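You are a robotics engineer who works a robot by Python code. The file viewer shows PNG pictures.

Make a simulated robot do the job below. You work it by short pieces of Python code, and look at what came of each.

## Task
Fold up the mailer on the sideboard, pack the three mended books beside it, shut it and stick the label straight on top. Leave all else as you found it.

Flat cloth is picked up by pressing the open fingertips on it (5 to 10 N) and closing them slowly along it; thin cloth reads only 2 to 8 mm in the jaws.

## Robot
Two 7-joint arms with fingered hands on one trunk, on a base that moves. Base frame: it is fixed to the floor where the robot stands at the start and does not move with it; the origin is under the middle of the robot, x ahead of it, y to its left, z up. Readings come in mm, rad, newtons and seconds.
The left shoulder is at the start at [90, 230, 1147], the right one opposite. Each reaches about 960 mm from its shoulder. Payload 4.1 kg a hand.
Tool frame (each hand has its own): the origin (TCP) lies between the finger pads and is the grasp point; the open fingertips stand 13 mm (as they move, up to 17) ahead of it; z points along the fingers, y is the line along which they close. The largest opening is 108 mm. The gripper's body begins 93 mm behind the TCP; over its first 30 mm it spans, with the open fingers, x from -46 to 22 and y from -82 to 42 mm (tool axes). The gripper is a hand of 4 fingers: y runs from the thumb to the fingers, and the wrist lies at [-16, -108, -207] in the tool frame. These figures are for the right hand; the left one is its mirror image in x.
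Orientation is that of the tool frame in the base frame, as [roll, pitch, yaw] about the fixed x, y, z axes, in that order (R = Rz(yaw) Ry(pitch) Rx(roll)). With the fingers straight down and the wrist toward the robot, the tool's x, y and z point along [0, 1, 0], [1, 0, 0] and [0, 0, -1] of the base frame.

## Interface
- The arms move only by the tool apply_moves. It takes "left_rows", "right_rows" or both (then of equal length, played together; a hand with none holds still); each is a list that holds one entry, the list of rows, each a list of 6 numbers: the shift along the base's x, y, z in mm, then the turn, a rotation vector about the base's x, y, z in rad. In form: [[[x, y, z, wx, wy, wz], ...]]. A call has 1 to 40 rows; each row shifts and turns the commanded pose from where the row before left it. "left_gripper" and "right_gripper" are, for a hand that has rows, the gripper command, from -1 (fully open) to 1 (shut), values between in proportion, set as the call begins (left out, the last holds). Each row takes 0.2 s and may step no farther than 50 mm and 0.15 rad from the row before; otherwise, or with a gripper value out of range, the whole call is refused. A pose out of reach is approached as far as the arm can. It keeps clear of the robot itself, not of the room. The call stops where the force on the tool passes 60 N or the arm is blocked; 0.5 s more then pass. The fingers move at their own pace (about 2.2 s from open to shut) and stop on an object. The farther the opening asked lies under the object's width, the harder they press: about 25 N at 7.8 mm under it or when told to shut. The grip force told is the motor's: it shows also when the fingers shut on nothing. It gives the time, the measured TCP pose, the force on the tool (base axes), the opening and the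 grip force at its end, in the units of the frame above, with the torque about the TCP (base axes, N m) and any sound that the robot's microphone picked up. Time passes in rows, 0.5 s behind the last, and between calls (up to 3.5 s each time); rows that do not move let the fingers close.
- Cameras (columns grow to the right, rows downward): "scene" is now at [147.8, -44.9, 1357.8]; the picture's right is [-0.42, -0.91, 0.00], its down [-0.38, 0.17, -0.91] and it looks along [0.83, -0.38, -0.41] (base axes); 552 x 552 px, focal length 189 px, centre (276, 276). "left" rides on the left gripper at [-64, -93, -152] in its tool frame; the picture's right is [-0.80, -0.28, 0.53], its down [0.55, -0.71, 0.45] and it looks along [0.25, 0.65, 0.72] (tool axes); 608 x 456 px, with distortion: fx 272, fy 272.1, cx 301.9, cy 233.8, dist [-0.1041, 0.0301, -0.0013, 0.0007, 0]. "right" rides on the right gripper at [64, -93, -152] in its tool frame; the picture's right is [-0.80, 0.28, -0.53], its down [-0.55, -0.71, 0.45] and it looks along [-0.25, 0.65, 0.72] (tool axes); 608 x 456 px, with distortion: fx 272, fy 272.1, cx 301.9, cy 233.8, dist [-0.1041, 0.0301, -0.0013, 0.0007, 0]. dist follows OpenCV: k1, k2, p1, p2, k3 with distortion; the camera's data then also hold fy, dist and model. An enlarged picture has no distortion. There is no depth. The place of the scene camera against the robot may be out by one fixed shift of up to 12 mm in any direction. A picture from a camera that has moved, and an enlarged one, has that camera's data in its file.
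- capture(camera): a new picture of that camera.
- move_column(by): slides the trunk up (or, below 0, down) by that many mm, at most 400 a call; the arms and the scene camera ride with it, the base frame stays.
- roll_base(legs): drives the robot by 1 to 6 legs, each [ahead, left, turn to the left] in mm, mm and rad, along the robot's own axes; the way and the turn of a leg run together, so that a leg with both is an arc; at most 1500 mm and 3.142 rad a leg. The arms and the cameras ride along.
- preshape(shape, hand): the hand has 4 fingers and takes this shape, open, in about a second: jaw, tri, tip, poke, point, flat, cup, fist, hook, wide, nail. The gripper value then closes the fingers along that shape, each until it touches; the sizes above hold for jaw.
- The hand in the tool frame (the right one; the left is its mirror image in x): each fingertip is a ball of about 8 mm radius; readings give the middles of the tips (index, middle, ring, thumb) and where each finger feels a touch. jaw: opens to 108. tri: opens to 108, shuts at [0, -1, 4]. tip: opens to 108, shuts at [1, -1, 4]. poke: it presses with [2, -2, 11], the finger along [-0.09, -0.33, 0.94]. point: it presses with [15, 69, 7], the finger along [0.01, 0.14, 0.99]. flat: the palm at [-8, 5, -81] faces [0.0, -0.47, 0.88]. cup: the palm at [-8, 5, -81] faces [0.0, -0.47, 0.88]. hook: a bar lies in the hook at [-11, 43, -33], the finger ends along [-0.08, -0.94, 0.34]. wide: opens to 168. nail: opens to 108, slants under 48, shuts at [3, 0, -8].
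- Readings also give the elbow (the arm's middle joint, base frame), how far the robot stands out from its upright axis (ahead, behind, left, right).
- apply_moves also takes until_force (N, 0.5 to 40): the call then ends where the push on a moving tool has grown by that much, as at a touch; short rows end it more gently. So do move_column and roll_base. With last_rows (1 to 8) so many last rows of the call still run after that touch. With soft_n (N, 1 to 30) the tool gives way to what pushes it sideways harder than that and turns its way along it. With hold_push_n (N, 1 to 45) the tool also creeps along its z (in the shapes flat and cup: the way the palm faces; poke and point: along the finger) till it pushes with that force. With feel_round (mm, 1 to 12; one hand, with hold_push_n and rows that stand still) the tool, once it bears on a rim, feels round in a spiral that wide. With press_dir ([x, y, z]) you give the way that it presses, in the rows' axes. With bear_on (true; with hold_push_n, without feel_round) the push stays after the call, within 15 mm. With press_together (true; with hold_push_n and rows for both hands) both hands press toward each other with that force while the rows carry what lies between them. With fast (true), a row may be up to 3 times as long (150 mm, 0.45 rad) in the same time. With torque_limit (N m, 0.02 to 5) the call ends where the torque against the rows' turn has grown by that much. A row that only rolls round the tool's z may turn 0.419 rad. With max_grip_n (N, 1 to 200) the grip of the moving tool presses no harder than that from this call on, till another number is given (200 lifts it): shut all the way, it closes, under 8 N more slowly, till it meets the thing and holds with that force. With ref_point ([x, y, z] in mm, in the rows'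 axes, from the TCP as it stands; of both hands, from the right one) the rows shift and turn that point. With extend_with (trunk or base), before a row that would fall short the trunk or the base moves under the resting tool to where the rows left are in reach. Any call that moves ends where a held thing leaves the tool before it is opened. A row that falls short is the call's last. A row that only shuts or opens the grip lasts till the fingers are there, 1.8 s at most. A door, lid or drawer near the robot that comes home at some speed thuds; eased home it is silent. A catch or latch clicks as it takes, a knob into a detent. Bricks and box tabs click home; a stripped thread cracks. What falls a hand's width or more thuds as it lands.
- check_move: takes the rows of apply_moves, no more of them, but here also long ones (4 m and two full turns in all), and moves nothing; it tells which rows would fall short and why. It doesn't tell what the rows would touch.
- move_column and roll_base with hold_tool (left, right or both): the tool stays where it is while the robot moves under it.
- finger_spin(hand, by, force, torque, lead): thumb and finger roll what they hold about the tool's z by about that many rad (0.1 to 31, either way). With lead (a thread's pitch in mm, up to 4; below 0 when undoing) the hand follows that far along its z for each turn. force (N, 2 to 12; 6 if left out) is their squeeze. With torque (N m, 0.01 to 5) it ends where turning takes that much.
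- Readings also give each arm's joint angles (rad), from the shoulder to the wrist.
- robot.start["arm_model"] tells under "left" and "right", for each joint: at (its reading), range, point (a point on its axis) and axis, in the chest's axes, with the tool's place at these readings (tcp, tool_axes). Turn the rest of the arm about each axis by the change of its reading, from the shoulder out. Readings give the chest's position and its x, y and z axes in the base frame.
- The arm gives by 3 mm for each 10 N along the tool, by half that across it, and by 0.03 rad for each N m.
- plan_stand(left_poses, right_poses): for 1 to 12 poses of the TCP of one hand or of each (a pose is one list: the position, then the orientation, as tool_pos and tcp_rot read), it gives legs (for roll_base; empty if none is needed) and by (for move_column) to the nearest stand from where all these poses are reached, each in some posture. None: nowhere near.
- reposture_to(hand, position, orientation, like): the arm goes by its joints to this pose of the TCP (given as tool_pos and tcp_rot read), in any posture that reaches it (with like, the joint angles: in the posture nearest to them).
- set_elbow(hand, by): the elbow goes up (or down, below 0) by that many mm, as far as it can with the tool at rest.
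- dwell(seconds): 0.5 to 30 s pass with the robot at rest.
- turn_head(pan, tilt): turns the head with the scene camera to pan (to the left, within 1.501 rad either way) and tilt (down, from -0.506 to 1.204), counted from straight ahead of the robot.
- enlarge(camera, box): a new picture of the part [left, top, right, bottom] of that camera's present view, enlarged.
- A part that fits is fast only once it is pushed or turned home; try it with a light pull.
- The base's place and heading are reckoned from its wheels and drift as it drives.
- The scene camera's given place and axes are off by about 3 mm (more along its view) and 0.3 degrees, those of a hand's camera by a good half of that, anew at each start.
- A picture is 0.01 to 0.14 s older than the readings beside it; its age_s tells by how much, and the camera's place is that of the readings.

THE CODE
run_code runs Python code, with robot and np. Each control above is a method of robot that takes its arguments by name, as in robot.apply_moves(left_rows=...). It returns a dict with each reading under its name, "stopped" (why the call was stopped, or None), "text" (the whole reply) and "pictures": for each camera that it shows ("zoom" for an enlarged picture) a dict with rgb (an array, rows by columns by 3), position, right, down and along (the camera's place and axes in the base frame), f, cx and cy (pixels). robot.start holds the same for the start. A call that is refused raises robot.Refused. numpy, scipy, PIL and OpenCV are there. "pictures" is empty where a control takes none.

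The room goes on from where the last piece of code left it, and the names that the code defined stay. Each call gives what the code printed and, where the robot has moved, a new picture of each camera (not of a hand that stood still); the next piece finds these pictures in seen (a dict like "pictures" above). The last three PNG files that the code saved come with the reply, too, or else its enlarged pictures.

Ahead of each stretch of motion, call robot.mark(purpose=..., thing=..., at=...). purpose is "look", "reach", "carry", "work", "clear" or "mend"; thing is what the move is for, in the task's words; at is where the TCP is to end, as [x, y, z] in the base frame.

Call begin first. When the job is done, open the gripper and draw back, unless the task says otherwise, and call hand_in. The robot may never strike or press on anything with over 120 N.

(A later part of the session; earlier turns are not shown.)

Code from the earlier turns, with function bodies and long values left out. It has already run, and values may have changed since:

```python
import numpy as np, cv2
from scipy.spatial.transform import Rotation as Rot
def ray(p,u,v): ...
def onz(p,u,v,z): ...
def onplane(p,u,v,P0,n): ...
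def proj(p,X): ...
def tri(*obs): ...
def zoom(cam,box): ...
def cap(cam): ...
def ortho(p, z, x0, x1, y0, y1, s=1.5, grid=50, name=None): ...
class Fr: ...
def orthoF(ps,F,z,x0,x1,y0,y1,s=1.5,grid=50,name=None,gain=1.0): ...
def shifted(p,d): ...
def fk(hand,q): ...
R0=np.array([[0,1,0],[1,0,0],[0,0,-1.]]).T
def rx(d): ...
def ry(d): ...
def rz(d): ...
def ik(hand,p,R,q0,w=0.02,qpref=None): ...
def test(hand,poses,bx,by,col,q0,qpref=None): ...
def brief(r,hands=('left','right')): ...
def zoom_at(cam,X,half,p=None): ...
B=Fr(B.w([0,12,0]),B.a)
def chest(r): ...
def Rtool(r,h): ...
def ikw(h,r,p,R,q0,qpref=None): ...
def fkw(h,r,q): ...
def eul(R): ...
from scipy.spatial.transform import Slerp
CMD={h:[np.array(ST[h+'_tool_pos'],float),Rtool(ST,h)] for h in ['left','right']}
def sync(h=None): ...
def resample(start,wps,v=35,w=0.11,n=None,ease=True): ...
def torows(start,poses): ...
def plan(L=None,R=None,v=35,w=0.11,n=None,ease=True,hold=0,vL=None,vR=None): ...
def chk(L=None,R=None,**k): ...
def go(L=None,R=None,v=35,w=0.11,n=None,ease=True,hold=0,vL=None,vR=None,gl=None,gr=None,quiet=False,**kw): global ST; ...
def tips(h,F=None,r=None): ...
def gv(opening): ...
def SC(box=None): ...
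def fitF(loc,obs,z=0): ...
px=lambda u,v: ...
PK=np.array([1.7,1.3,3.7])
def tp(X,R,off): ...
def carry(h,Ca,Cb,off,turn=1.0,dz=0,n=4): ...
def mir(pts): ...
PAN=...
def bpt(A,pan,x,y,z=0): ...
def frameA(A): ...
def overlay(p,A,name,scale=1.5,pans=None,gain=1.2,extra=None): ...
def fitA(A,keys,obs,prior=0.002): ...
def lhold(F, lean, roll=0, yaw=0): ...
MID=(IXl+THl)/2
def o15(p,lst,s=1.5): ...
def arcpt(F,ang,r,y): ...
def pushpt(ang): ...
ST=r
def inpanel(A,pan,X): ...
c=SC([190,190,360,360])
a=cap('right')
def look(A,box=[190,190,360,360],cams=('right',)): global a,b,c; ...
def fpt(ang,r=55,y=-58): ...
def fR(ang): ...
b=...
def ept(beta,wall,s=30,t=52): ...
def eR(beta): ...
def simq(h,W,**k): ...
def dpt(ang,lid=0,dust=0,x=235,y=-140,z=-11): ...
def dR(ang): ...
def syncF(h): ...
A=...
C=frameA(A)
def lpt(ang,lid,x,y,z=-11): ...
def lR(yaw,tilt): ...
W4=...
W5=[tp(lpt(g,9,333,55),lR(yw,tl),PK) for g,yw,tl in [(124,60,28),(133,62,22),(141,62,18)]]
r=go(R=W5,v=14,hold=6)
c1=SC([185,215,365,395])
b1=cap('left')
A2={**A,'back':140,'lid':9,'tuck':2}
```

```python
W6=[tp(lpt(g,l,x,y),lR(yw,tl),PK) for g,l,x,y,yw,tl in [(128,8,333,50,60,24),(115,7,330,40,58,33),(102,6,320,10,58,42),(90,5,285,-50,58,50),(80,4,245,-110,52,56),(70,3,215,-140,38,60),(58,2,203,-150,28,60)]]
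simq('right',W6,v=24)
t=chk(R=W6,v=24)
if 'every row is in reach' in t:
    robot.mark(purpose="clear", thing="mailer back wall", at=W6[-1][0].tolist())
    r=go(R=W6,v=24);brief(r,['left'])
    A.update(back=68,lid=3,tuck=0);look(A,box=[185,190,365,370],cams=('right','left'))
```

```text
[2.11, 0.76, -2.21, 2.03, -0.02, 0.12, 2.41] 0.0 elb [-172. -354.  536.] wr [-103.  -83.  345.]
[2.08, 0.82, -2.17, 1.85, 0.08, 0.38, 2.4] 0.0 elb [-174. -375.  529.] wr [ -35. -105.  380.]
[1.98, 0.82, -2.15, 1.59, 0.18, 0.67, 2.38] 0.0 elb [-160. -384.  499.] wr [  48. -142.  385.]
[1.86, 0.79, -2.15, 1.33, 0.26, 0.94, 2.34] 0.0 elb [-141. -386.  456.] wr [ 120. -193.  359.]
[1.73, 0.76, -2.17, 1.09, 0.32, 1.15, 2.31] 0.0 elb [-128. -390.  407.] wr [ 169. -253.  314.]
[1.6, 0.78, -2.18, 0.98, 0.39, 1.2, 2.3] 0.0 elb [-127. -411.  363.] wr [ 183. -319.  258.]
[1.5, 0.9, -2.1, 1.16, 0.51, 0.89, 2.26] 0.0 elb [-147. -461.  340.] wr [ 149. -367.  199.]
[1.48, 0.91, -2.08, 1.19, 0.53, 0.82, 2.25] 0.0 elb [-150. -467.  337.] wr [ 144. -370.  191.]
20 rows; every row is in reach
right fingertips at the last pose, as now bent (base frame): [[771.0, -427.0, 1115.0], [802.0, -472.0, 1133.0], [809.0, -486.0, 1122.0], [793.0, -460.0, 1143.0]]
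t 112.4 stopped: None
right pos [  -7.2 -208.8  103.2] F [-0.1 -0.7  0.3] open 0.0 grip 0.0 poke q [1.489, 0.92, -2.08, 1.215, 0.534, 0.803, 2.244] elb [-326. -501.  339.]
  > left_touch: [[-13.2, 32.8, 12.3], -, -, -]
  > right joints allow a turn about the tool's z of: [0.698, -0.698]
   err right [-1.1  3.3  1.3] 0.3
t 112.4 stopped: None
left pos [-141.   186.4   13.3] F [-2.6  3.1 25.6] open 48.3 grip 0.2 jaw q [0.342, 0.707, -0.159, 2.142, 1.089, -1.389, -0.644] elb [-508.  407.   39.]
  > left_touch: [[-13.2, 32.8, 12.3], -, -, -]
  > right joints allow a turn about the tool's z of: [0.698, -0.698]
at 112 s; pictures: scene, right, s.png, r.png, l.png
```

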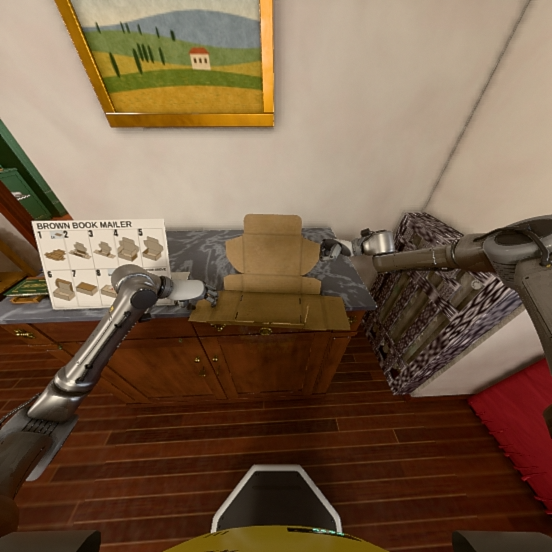

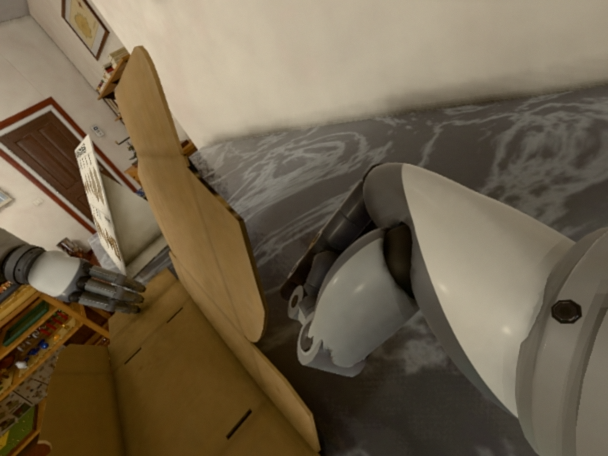

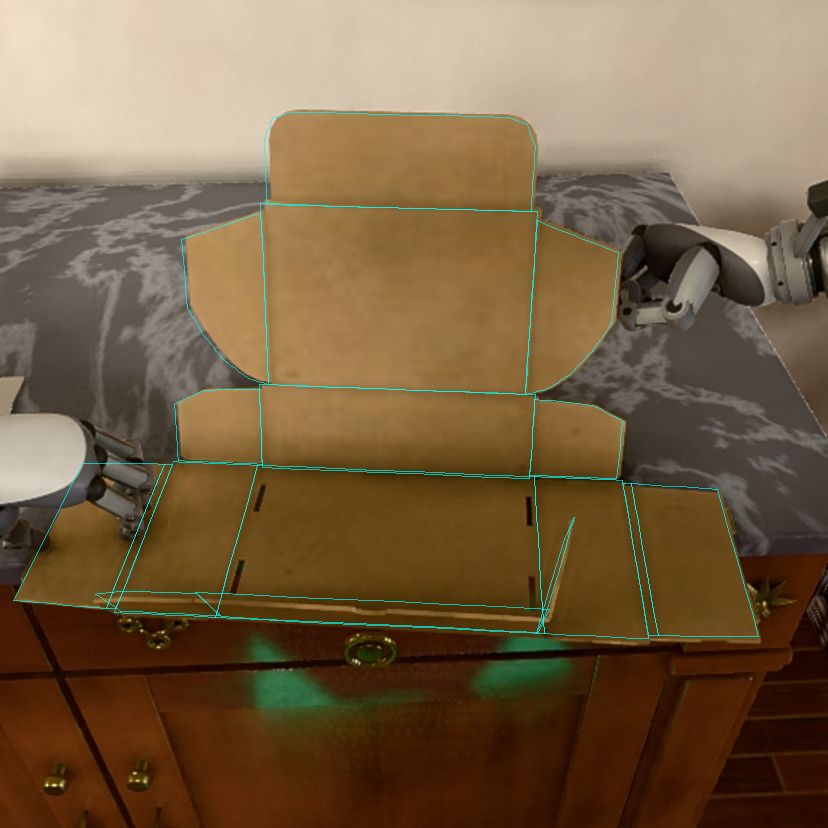

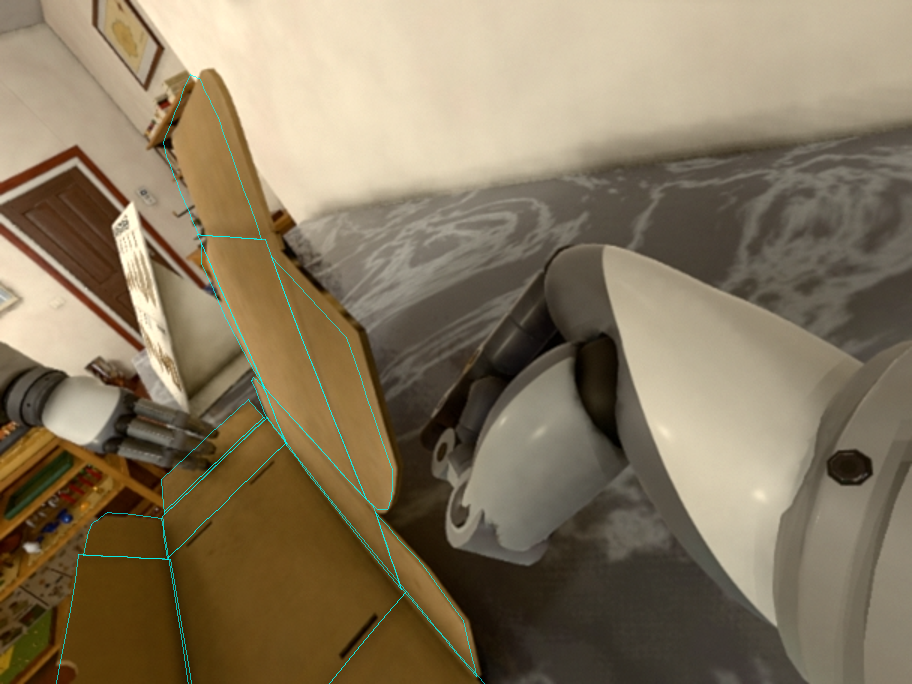

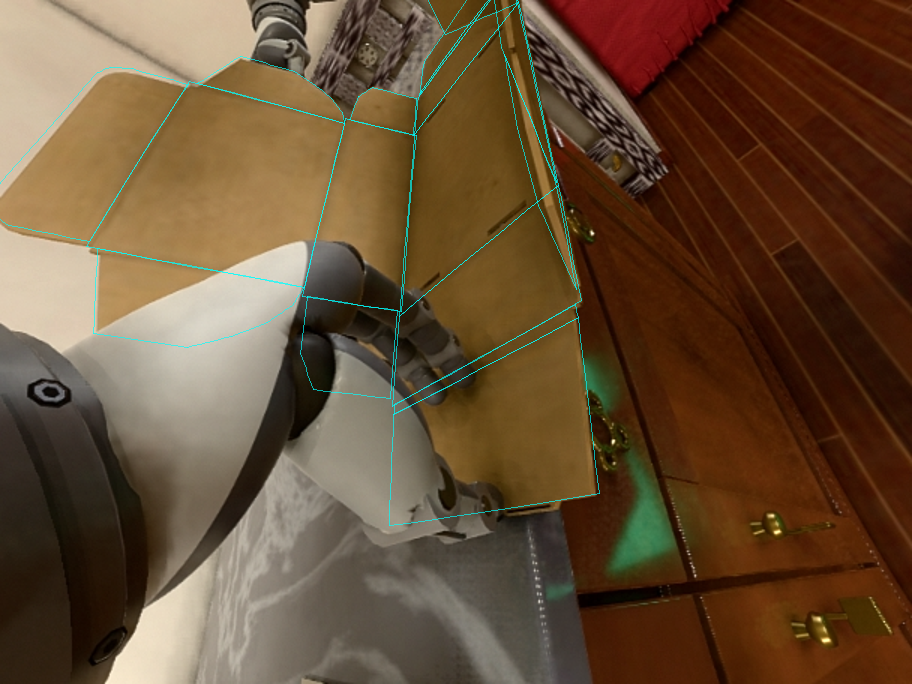

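```python
A.update(back=68,lid=2,front=64);C=frameA(A)
def bept(beta,wall,s=33,t=53): return bpt({**A,'back':wall,'earBR':beta},'earBR',77+s,-113-t,-11)
def beR(beta): return C.R@rz(np.interp(beta,[0,45,90,146],[45,14,-12,-40]))@rx(np.interp(beta,[0,45,90,146],[50,47,38,24]))@R0
WR=[tp(C.w([128,-172,55]),beR(0),PK),tp(bept(-14,68,s=38),beR(0),PK)]
WE=[tp(bept(g,wl,s=s),beR(g),PK) for g,wl,s in [(0,70,37),(18,78,34),(38,79,32),(58,77,30),(78,73,30),(98,68,30),(116,64,30),(132,61,30),(146,59,30)]]
print([C.l(w_[0]).round() for w_ in WR+WE])
simq('right',WR+WE,v=15)
syncF('left');pl,Rl=CMD['left'];RL=lhold(C,8)
WL=[(pl+[0,0,20],Rl),tp(C.w([14,100,32]),RL,MID),tp(C.w([17,58,24]),RL,MID),tp(C.w([17,58,15]),RL,MID)]
t=chk(L=WL,R=WR,vL=[10,35,25,8],vR=[20,10])
if 'every row is in reach' in t:
    robot.mark(purpose="reach", thing="mailer back right ear", at=WR[-1][0].tolist())
    r=go(L=WL,R=WR,vL=[10,35,25,8],vR=[20,10],gl=gv(54))
    if not r['stopped']:
        robot.mark(purpose="work", thing="mailer base", at=WL[-1][0].tolist())
        r=go(L=[tp(C.w([17,58,10.5]),RL,MID)],v=3,ease=False,hold=5,hold_push_n=24,press_dir=[0,0,-1],bear_on=True)
    print(tips('left',C));look(A,box=[185,190,365,370],cams=('right',))
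```

```text
[array([ 130., -176.,   56.]), array([ 114., -166.,   27.]), array([ 100., -170.,   31.]), array([  78., -170.,   34.]), array([  58., -165.,   36.]), array([  44., -153.,   38.]), array([  36., -137.,   43.]), array([  36., -118.,   48.]), array([  41., -101.,   50.]), array([ 49., -87.,  49.]), array([ 57., -76.,  46.])]
[1.48, 0.89, -2.1, 1.15, 0.52, 0.86, 2.23] 0.0 elb [-147. -462.  336.] wr [ 148. -372.  189.]
[1.46, 0.8, -2.2, 0.94, 0.4, 1.09, 2.15] 0.0 elb [-133. -434.  318.] wr [ 171. -372.  178.]
[1.44, 0.81, -2.18, 1.03, 0.38, 1.02, 2.09] 0.0 elb [-136. -441.  310.] wr [ 153. -363.  149.]
[1.43, 1.05, -2.06, 1.51, 0.41, 0.55, 2.05] 0.0 elb [-179. -513.  341.] wr [  70. -368.  159.]
[1.19, 1.2, -1.69, 1.88, 0.38, -0.04, 2.07] 0.0 elb [-228. -569.  304.] wr [ -17. -340.  169.]
[1.09, 1.17, -1.53, 2.11, 0.23, -0.62, 2.3] 0.0 elb [-231. -569.  277.] wr [ -82. -277.  190.]
[1.2, 1.0, -1.55, 2.2, 0.34, -1.16, 2.46] 0.0 elb [-182. -515.  275.] wr [-108. -189.  213.]
[1.31, 0.77, -1.54, 2.11, 0.58, -1.55, 2.59] 0.0 elb [-135. -432.  277.] wr [-94. -97. 228.]
[1.33, 0.74, -1.53, 2.07, 0.62, -1.6, 2.61] 0.0 elb [-129. -418.  277.] wr [-89. -82. 229.]
10 rows; every row is in reach
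left fingertips at the last pose, as now bent (base frame): [[600.0, -290.0, 1021.0], [616.0, -283.0, 1024.0], [631.0, -277.0, 1030.0], [583.0, -226.0, 1025.0]]
right fingertips at the last pose, as now bent (base frame): [[734.0, -452.0, 1041.0], [775.0, -480.0, 1066.0], [788.0, -492.0, 1058.0], [762.0, -471.0, 1073.0]]
t 114.9 stopped: None
left pos [-123.9   10.1   14.6] F [-0.3  0.5  2.6] open 54.3 grip 0.1 jaw q [0.689, 0.494, -0.471, 1.944, 1.103, -1.534, -0.473] elb [-385.  309.   60.]
right pos [ -44.4 -220.    25.5] F [-0.1  0.4 -0.3] open 0.0 grip 0.1 poke q [1.442, 0.829, -2.161, 1.07, 0.363, 0.991, 2.096] elb [-314. -482.  311.]
  > left_touch: [[-12.5, 37.2, 13.0], -, -, -]
  > left joints allow a turn about the tool's z of: [3.142, -2.269]
  > right joints allow a turn about the tool's z of: [0.873, -0.524]
   err left [-1.8  1.  -4.2] 1.4
   err right [ 0.2  1.  -1.1] 0.3
t 116.5 stopped: None
left pos [-125.2    8.8   11.9] F [ 1.7  0.5 24.4] open 53.6 grip 0.0 jaw q [0.679, 0.492, -0.463, 1.937, 1.112, -1.513, -0.487] elb [-391.  307.   60.]
  > left_touch: [[-12.3, 36.7, 13.3], -, -, [0.2, -38.8, 13.0]]
  > left joints allow a turn about the tool's z of: [3.142, -2.269]
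   err left [-3.  -0.4 -2.4] 0.2
[[15.3 22.2  6.2]
 [32.7 24.4 10.3]
 [49.2 28.  16.2]
 [14.  92.3  8.7]]
at 117 s; pictures: scene, right, left, s.png, r.png
```

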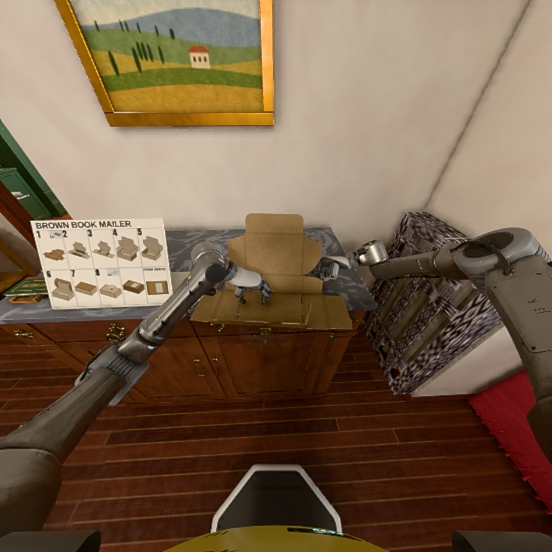

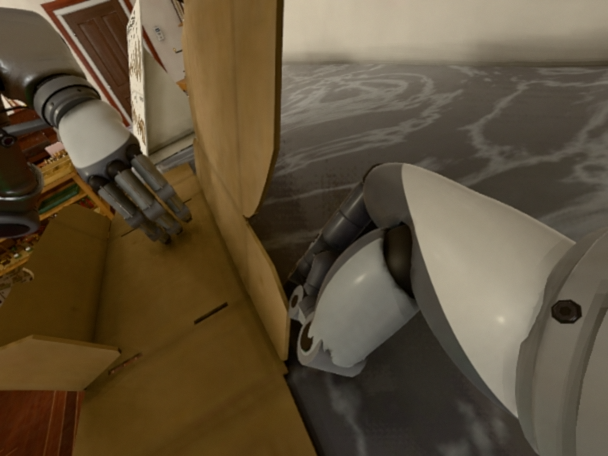

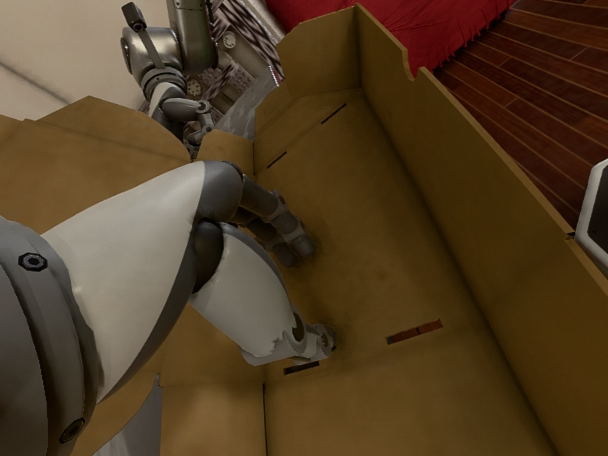

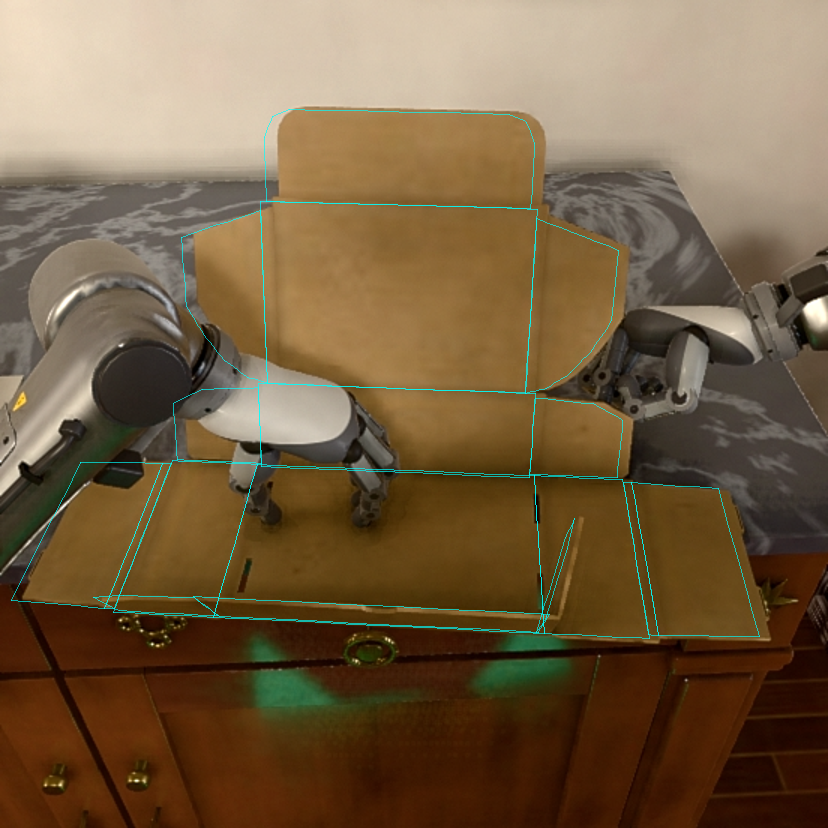

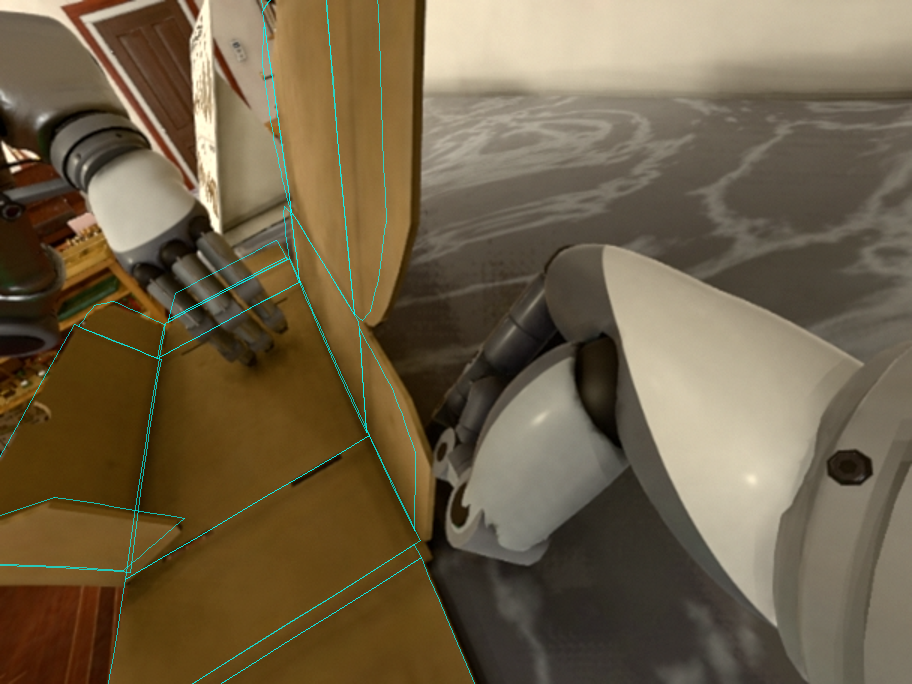

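```python
A=fitA(A,['x','y','yaw','back','lid'],o15(c,[(245,575,'base',(-40.5,109.4)),(537,509,'base',(40.5,-109.4)),(730,489,'inR',(71,-267)),(770,640,'inR',(-71,-267)),(23,600,'inL',(-71,267)),(194,234,'dustL',(269,168)),(629,246,'dustR',(269,-168)),(272,197,'lid',(298,105)),(548,206,'lid',(298,-105)),(633,418,'earBR',(131,-185))])+o15(a,[(317,470,'base',(40.5,-109.4)),(427,452,'earBR',(131,-185))]))
C=frameA(A);sync('right')
WE=[tp(bept(g,wl,s=s),beR(g),PK) for g,wl,s in [(0,69,37),(18,77,34),(38,78,32),(58,76,30),(78,72,30),(98,68,30),(116,64,30),(132,61,30),(147,59,30)]]
t=chk(R=WE,v=14)
if 'every row is in reach' in t:
    robot.mark(purpose="work", thing="mailer back right ear", at=WE[-1][0].tolist())
    r=go(R=WE,v=14,hold=2);brief(r,['left'])
    look({**A,'back':60,'earBR':145},box=[185,190,365,370],cams=('right','left'))
```

```text
{'x': -144.9, 'y': -54.9, 'yaw': -4.3, 'back': 66.1, 'lid': 1.3} res [0.6 1.2 1.9 2.4 1.3 0.9 2.1 2.1 1.1 1.2 1.6 4.8]
17 rows; every row is in reach
right fingertips at the last pose, as now bent (base frame): [[668.0, -382.0, 1060.0], [651.0, -411.0, 1104.0], [639.0, -426.0, 1104.0], [659.0, -396.0, 1104.0]]
t 121.4 stopped: None
right pos [ -93.4 -136.7   47.2] F [-1.  0.  1.] open 0.0 grip 0.0 poke q [1.257, 0.744, -1.456, 2.093, 0.585, -1.646, 2.548] elb [-312. -463.  255.]
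  > left_touch: [[-12.6, 36.4, 12.5], -, -, -]
  > right_touch: [[4.6, 5.2, 12.0], -, -, -]
  > right joints allow a turn about the tool's z of: [0.698, -6.283]
   err right [-0.6 -2.4  1.3] 0.5
t 121.4 stopped: None
left pos [-122.9    9.3   13.2] F [ 1.9  3.7 24.7] open 54.5 grip 0.1 jaw q [0.677, 0.492, -0.463, 1.932, 1.112, -1.508, -0.492] elb [-390.  310.   61.]
  > left_touch: [[-12.6, 36.4, 12.5], -, -, -]
  > right_touch: [[4.6, 5.2, 12.0], -, -, -]
  > right joints allow a turn about the tool's z of: [0.698, -6.283]
at 122 s; pictures: scene, right, s.png, r.png, l.png
```

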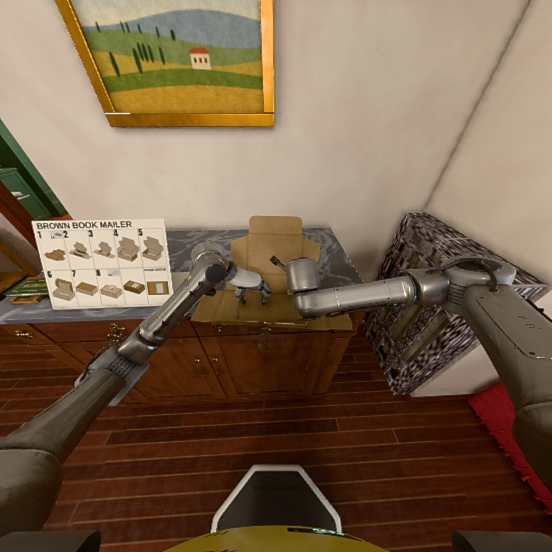

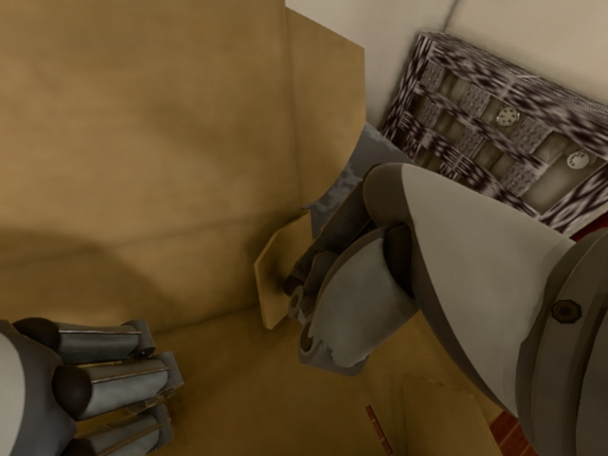

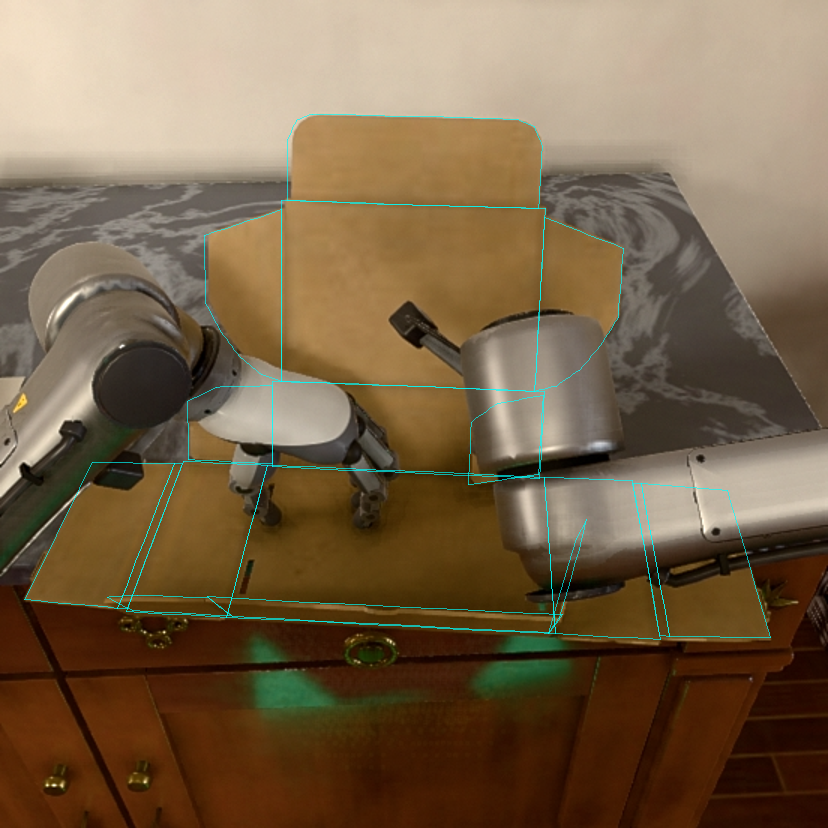

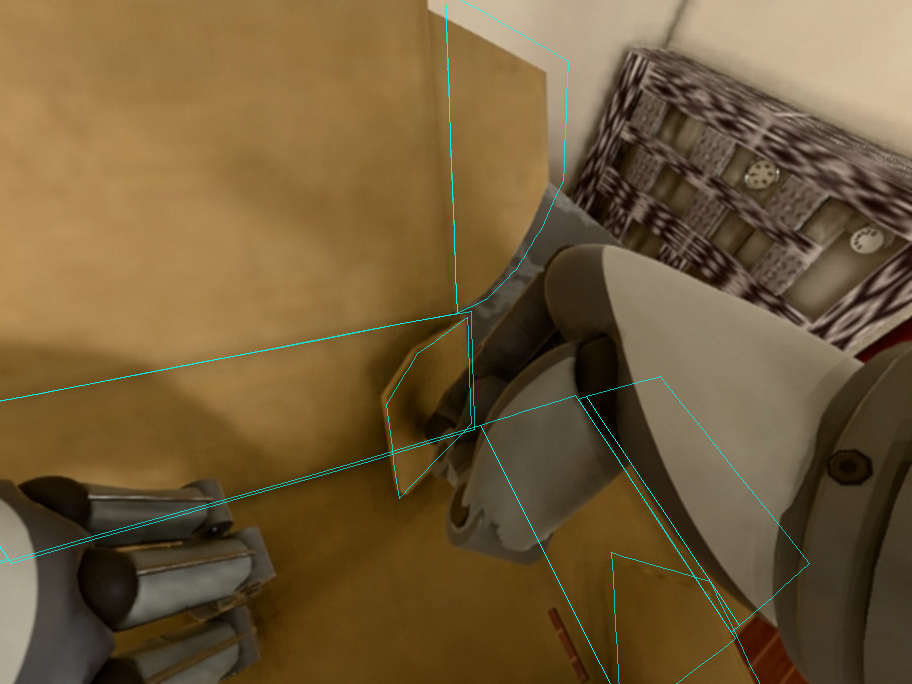

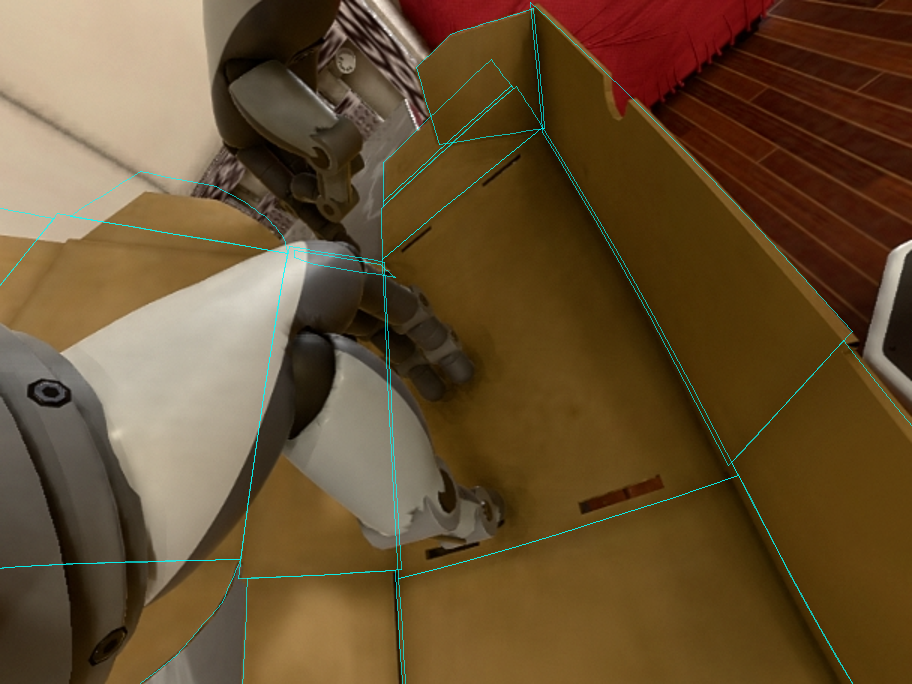

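```python
def chain(pts,step=7):
    out=[]
    for (a,ra),(b,rb) in zip(pts[:-1],pts[1:]):
        n=max(2,int(np.linalg.norm(np.subtract(a,b))/step)+1)
        out+=[np.r_[np.array(a)*(1-t)+np.array(b)*t,ra*(1-t)+rb*t] for t in np.linspace(0,1,n)]
    return np.array(out)
BODY={'palm':chain([((-12,10,-108),30),((-15,-30,-130),32),((-16,-70,-158),38),((-16,-108,-207),55)]),'side':chain([((-38,20,-98),13),((-36,-25,-135),15)]),'cam':chain([((25,-90,-175),8),((62,-93,-160),10)]),'camb':np.array([[64,-95,-160,24.]])}
HP={'tip':chain([((1.7,1.3,3.7),8),((3,13,-12),8.5)]),'index':chain([((3,13,-12),8.5),((6,26,-36),9.5),((12,32,-85),11)]),
 'middle':chain([((-8,33,-88),11),((-9,35,-35),9.5),((-10,8,-32),8.5),((-10,-3,-51),8)]),
 'ring':chain([((-32,28,-88),11),((-30,28,-42),9.5),((-28,3,-40),8.5),((-26,-8,-59),8)]),
 'thumb':chain([((5.7,-3,-43),8),((8,-17,-29),10),((6,-46,-42),12),((3,-38,-95),18)]),**BODY}
def HJ(op):
    y=op/2+8;k=y*0.55
    return {'index':chain([((9,y,4),8),((10,k+21,-16),8.5),((11,k+24,-40),9.5),((12,32,-85),11)]),
     'middle':chain([((-10,y,4),8),((-10,k+23,-16),8.5),((-9,k+28,-40),9.5),((-8,33,-88),11)]),
     'ring':chain([((-28,y,0),8),((-29,k+19,-19),8.5),((-30,k+21,-43),9.5),((-32,28,-88),11)]),
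     'thumb':chain([((1-op*0.075,-y,4),9),((-1-op*.04,-y*.75-16,-14),10),((0,-y*.4-42,-44),12),((3,-42,-95),19)]),**BODY}
def polydist(P2,poly):
    poly=np.array(poly,float);a=poly;b=np.roll(poly,-1,0);d=b-a
    t=np.clip(((P2[:,None]-a)*d).sum(2)/(d*d).sum(1),0,1);e=np.linalg.norm(P2[:,None]-(a+t[...,None]*d),axis=2).min(1)
    cr=d[:,0]*(P2[:,None,1]-a[:,1])-d[:,1]*(P2[:,None,0]-a[:,0]);ins=(cr>=0).all(1)|(cr<=0).all(1)
    return np.where(ins,0,e)
def boxd(P,lo,hi): 
    q=np.maximum(np.array(lo)-P,P-np.array(hi));return np.linalg.norm(np.maximum(q,0),axis=1)+np.minimum(q.max(1),0)
T=Fr(B.w([-157,0,-3]),B.a+np.radians(1.3))
def clear(h,pose,model,A,thr=6,show=True):
    p,R=pose;out=[]
    for n,S in model.items():
        S=S.copy()
        if h=='left': S[:,0]*=-1
        X=S[:,:3]@R.T+p;ds={}
        if A is not None:
            for k in PAN:
                Q=inpanel(A,k,X);ds[k]=(np.hypot(polydist(Q[:,:2],PAN[k][3]),np.maximum(np.abs(Q[:,2]+1.5)-1.5,0))-S[:,3]).min()
        Q=T.l(X);ds['table']=(boxd(Q,[0,-425,-30],[640,1300,0])-S[:,3]).min();ds['drawers']=(boxd(Q,[-12,-410,-900],[640,1300,-55])-S[:,3]).min()
        Q=B.l(X);inY=np.maximum(283-Q[:,1],0);dfr=np.maximum(-(Q[:,0]+125)*0.87+Q[:,2]*0.5,0);dz=np.maximum(Q[:,2]-260,0);dbk=np.maximum(Q[:,0]-70,0)
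        ds['stand']=(np.sqrt(inY**2+dfr**2+dz**2+dbk**2+np.maximum(Q[:,1]-720,0)**2+np.maximum(-3-Q[:,2],0)**2)-S[:,3]).min()
        out+=[(n,k,round(float(d))) for k,d in ds.items() if d<thr]
    if show: print(C.l(p).round(),out)
    return out
A.update(back=58,earBR=73)
WB=[tp(bept(g,wl),beR(g*0.6+50),PK) for g,wl in [(125,60),(100,61),(78,61),(58,61)]]
for yaw,tl,ln in [(-25,72,0),(0,66,-20),(20,58,-35),(35,45,-50)]:
    RS=C.R@rz(yaw)@ry(0)@rx(tl)@ry(ln)@R0
    print(yaw,tl,ln,'finger',np.round(C.R.T@RS@[-.09,-.4,.9],2).tolist())
    WS=[tp(C.w([10,-225,70]),C.R@rz(yaw/2-10)@rx(45)@ry(ln/2)@R0,PK),tp(C.w([-45,-305,25]),RS,PK),tp(C.w([-48,-292,-26]),RS,PK),tp(C.w([-40,-243,-26]),RS,PK)]
    for w_ in WS[1:]: clear('right',w_,HP,A,thr=12)
    ps,_=plan(R=WB+WS,v=20);q=np.array(ST['right_joint angles'])
    for p,R in ps['right']: q,e,an,pts=ikw('right',ST,p,R,q)
    print('   ',np.round(q,2).tolist(),round(e,1),C.l(pts[3]).round(),C.l(pts[5]).round())
```

```text
-25 72 0 finger [-0.01, 0.92, -0.36]
[ -48. -308.   25.] []
[ -51. -295.  -26.] []
[ -43. -246.  -26.] [('tip', 'inR', 8), ('index', 'inR', 5), ('thumb', 'inR', -3)]
    [-0.09, 0.92, -0.57, 1.97, -0.74, -0.24, 2.87] 0.0 [-495. -578.   56.] [-226. -383.   22.]
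0 66 -20 finger [-0.07, 0.86, -0.48]
[ -47. -308.   25.] []
[ -50. -295.  -26.] []
[ -42. -246.  -26.] [('tip', 'inR', 6), ('index', 'inR', 0), ('thumb', 'inR', -3)]
    [-0.1, 0.9, -0.51, 1.94, -0.7, -0.12, 2.65] 0.0 [-497. -574.   51.] [-215. -397.   23.]
20 58 -35 finger [-0.09, 0.79, -0.59]
[ -47. -309.   25.] []
[ -50. -296.  -26.] []
[ -42. -247.  -26.] [('tip', 'inR', 3), ('index', 'inR', -4), ('middle', 'inR', 11), ('thumb', 'inR', -2)]
    [-0.11, 0.84, -0.44, 1.89, -0.66, 0.05, 2.38] 0.0 [-501. -560.   36.] [-203. -411.   17.]
35 45 -50 finger [0.03, 0.71, -0.69]
[ -47. -309.   25.] []
[ -50. -296.  -26.] []
[ -42. -247.  -26.] [('tip', 'inR', 0), ('index', 'inR', -7), ('middle', 'inR', 6), ('thumb', 'inR', 0)]
    [-0.15, 0.66, -0.28, 1.82, -0.75, 0.26, 2.1] 0.0 [-521. -513.   -5.] [-202. -416.   -2.]
at 122 s; pictures: none, as the robot has not moved
```

```python
RS=C.R@rx(66)@ry(-20)@R0
WS=[tp(C.w([10,-225,72]),C.R@rz(-10)@rx(45)@ry(-10)@R0,PK),tp(C.w([-45,-303,28]),RS,PK),tp(C.w([-48,-296,-28]),RS,PK),tp(C.w([-40,-247,-30]),RS,PK)]
vv=[15,15,15,15,30,30,22,16]
ps,_=plan(R=WB+WS,v=vv)
for w_ in ps['right'][6::2]: clear('right',w_,HP,A,thr=5)
t=chk(R=WB+WS,v=vv)
if 'every row is in reach' in t:
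    robot.mark(purpose="reach", thing="mailer right side wall", at=WS[-1][0].tolist())
    r=go(R=WB+WS,v=vv);brief(r,['left'])
    look(A,box=[185,190,365,370],cams=('right','left'))
```

```text
[  53. -157.   50.] []
[  23. -204.   65.] []
[  -7. -249.   61.] []
[ -38. -292.   36.] []
[ -49. -303.   -1.] []
[ -49. -289.  -29.] []
[ -44. -258.  -30.] [('thumb', 'inR', 3)]
20 rows; every row is in reach
right fingertips at the last pose, as now bent (base frame): [[618.0, -575.0, 986.0], [603.0, -631.0, 995.0], [600.0, -644.0, 982.0], [603.0, -618.0, 1007.0]]
t 126.9 stopped: None
right pos [-206.9 -303.9  -27.8] F [0.9 0.4 0.4] open 0.0 grip 0.1 poke q [-0.112, 0.892, -0.504, 1.965, -0.597, -0.124, 2.525] elb [-690. -590.   46.]
  > left_touch: [[-13.0, 36.1, 12.6], -, -, [0.4, -38.7, 13.3]]
  > right joints allow a turn about the tool's z of: [1.92, -6.283]
   err right [-0.9 -2.4  2.5] 0.3
t 126.9 stopped: None
left pos [-124.1    8.8   12. ] F [ 0.7  4.5 23.9] open 54.2 grip 0.1 jaw q [0.682, 0.492, -0.463, 1.927, 1.114, -1.513, -0.49] elb [-389.  310.   61.]
  > left_touch: [[-13.0, 36.1, 12.6], -, -, [0.4, -38.7, 13.3]]
  > right joints allow a turn about the tool's z of: [1.92, -6.283]
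at 127 s; pictures: scene, right, s.png, r.png, l.png
```

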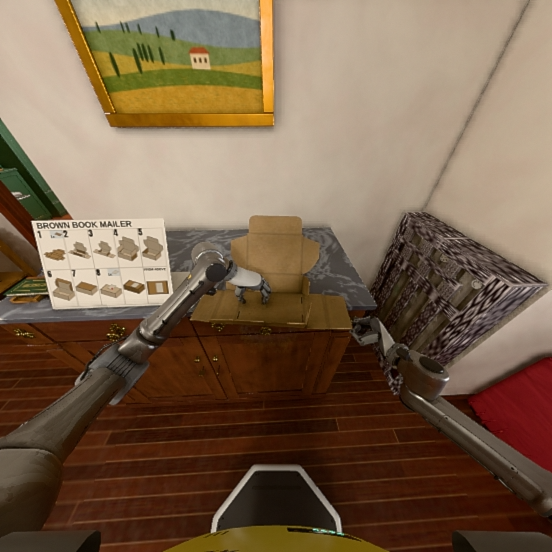

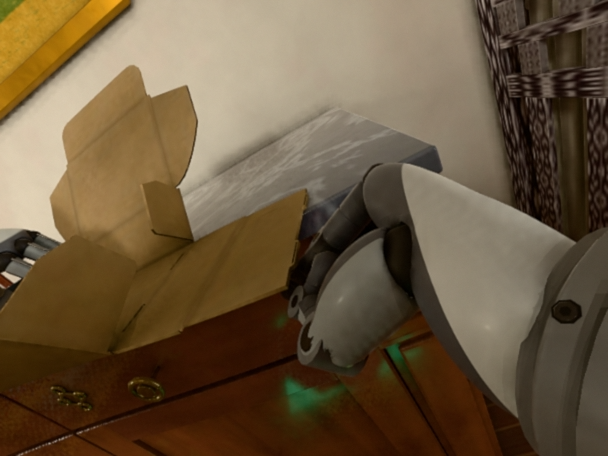

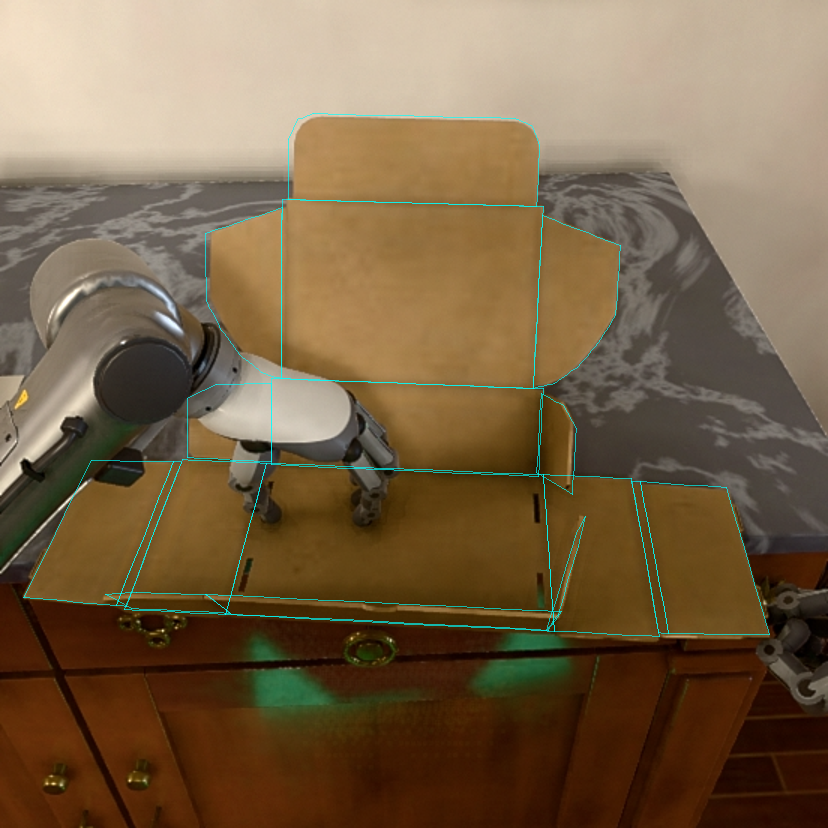

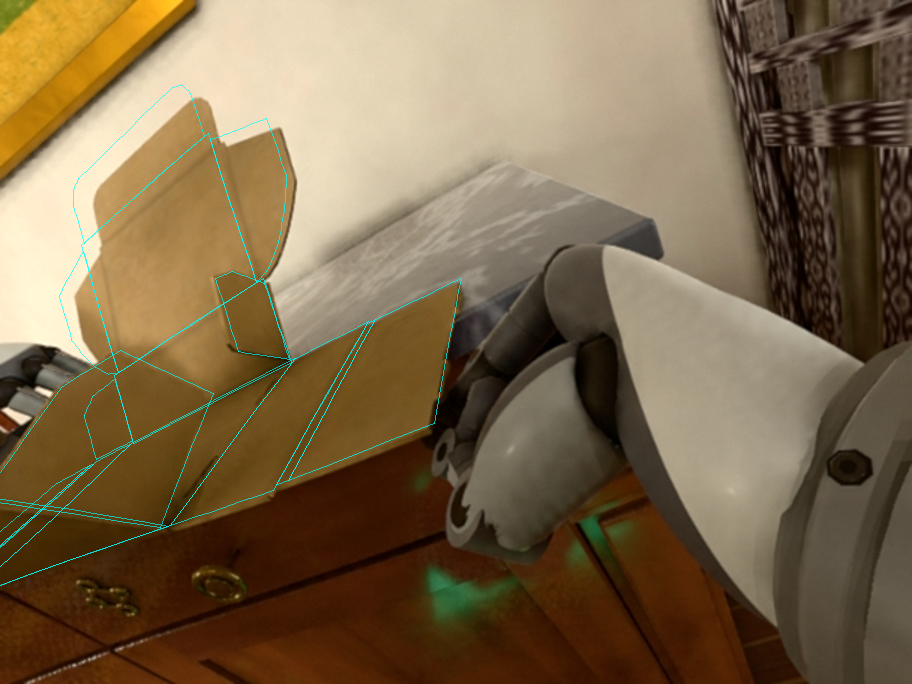

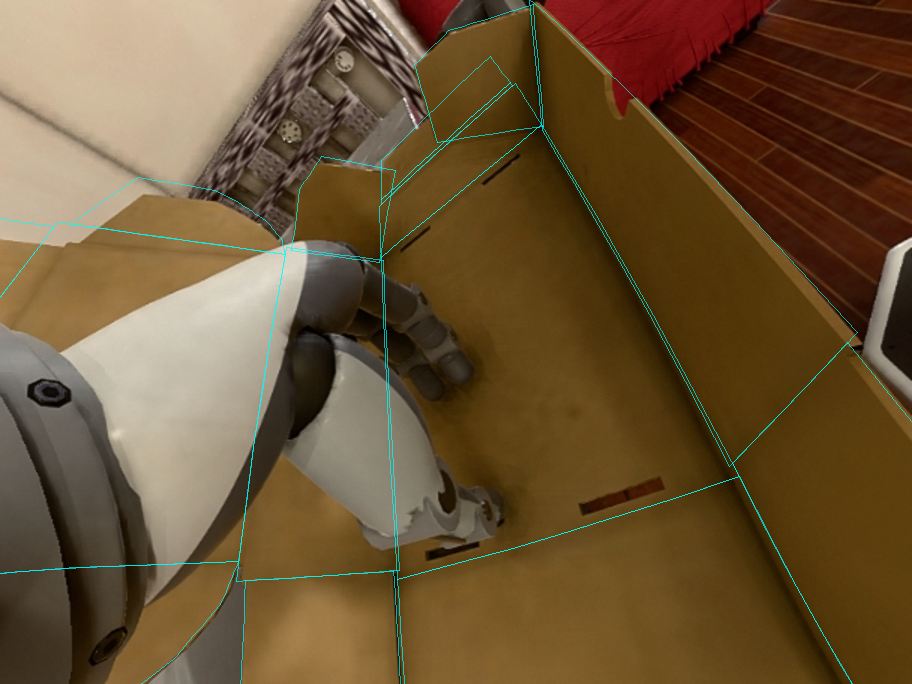

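```python
A=fitA(A,['back','lid','earBR'],o15(a,[(279,129,'dustR',(269,-168)),(222,143,'lid',(298,-105)),(76,293,'dustL',(269,168)),(213,277,'earBR',(131,-185)),(237,350,'earBR',(80,-185))])+o15(c,[(618,247,'dustR',(269,-168)),(210,236,'dustL',(269,168))])+o15(b,[(143,194,'dustR',(269,-168))]))
sync('right')
def spt(th,bb,x,y=-244,side='R'):
    return bpt({**A,'out'+side:th,'strip'+side:bb,'in'+side:bb},'in'+side,x,y if side=='R' else -y,-11)
RJ=C.R@rz(90)@ry(-35)@R0
slS=Slerp([0,1],Rot.from_matrix([RS,RJ]))
def sR(th): return slS(np.interp(th,[10,85],[0,1])).as_matrix()
ths=[(0,0,-38),(10,4,-36),(22,7,-32),(35,8,-27),(48,8,-22),(61,8,-17),(74,8,-12),(86,9,-10)]
WS2=[tp(spt(th,bb,x),sR(th),PK) for th,bb,x in ths]
for (th,bb,x),w_ in zip(ths,WS2): clear('right',w_,HP,{**A,'outR':th,'stripR':bb,'inR':bb},thr=3)
simq('right',WS2,v=16)
t=chk(R=WS2,v=16)
```

```text
{'back': 56.5, 'lid': -3.3, 'earBR': 74.3} res [1.8 2.5 4.4 1.1 0.9 0.8 1.5 0.2]
[ -40. -247.  -11.] [('tip', 'inR', -8), ('index', 'inR', -8), ('thumb', 'inR', -5)]
[ -38. -247.   18.] [('tip', 'inR', -4), ('index', 'inR', -4), ('thumb', 'inR', -9)]
[ -34. -238.   49.] [('tip', 'inR', -2), ('index', 'inR', -2), ('thumb', 'inR', 2)]
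[ -28. -223.   76.] [('tip', 'inR', -1), ('index', 'inR', -1)]
[ -22. -203.   97.] [('tip', 'inR', -1), ('index', 'inR', -1)]
[ -16. -179.  114.] [('tip', 'inR', 0), ('index', 'inR', 0)]
[ -11. -151.  124.] [('tip', 'inR', 0), ('index', 'inR', 1)]
[  -8. -123.  128.] [('tip', 'inR', 0)]
[-0.09, 0.91, -0.52, 1.98, -0.58, -0.14, 2.54] 0.0 elb [-496. -579.   53.] wr [-214. -401.   30.]
[-0.03, 1.01, -0.55, 2.05, -0.54, -0.19, 2.56] 0.0 elb [-473. -602.   85.] wr [-205. -401.   72.]
[0.05, 1.04, -0.5, 1.98, -0.59, 0.08, 2.44] 0.0 elb [-446. -606.   97.] wr [-168. -419.   98.]
[0.18, 1.05, -0.5, 1.89, -0.63, 0.33, 2.31] 0.0 elb [-405. -602.  108.] wr [-124. -422.  127.]
[0.35, 1.04, -0.54, 1.8, -0.68, 0.55, 2.18] 0.0 elb [-356. -592.  122.] wr [ -78. -411.  160.]
[0.54, 1.01, -0.61, 1.7, -0.75, 0.75, 2.06] 0.0 elb [-303. -572.  139.] wr [ -34. -383.  195.]
[0.72, 0.95, -0.69, 1.61, -0.83, 0.93, 1.93] 0.0 elb [-252. -542.  159.] wr [   3. -339.  230.]
[0.75, 0.94, -0.71, 1.6, -0.84, 0.95, 1.91] 0.0 elb [-243. -536.  163.] wr [   8. -330.  236.]
20 rows; every row is in reach
right fingertips at the last pose, as now bent (base frame): [[611.0, -444.0, 1139.0], [632.0, -474.0, 1181.0], [651.0, -478.0, 1185.0], [616.0, -474.0, 1176.0]]
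at 127 s; pictures: scene
```

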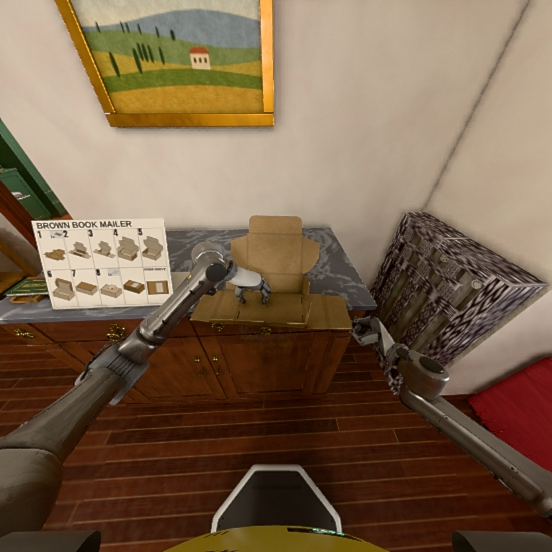

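```python
ths=[(0,0,-38,-250),(10,4,-36,-251),(22,7,-32,-248),(35,8,-27,-245),(48,8,-22,-244),(61,8,-17,-244),(74,8,-12,-244),(86,9,-10,-244)]
WS2=[tp(spt(th,bb,x,y),sR(th),PK) for th,bb,x,y in ths]
robot.mark(purpose="work", thing="mailer right side wall", at=WS2[-1][0].tolist())
r=go(R=WS2,v=16,hold=2);brief(r,['left'])
A.update(outR=86,stripR=9,inR=9,earBR=88,earFR=88)
look(A,box=[185,190,365,370],cams=('right','left'))
```

```text
t 131.9 stopped: None
right pos [-160.6 -175.4  127.4] F [-0.5 -2.2 -0.1] open 0.0 grip 0.0 poke q [0.745, 0.941, -0.703, 1.607, -0.848, 0.948, 1.908] elb [-425. -571.  162.]
  > left_touch: [[-12.5, 37.5, 12.2], -, -, [-0.3, -38.7, 12.7]]
  > right_touch: [[5.6, 2.7, 12.2], -, -, -]
  > right joints allow a turn about the tool's z of: [0.698, -5.236]
   err right [ 1.7  1.  -1.1] 0.5
t 131.9 stopped: None
left pos [-123.9    9.1   12.2] F [ 0.1  2.7 24.4] open 53.8 grip 0.1 jaw q [0.682, 0.492, -0.464, 1.93, 1.11, -1.515, -0.489] elb [-389.  309.   62.]
  > left_touch: [[-12.5, 37.5, 12.2], -, -, [-0.3, -38.7, 12.7]]
  > right_touch: [[5.6, 2.7, 12.2], -, -, -]
  > right joints allow a turn about the tool's z of: [0.698, -5.236]
at 132 s; pictures: scene, right, s.png, r.png, l.png
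```

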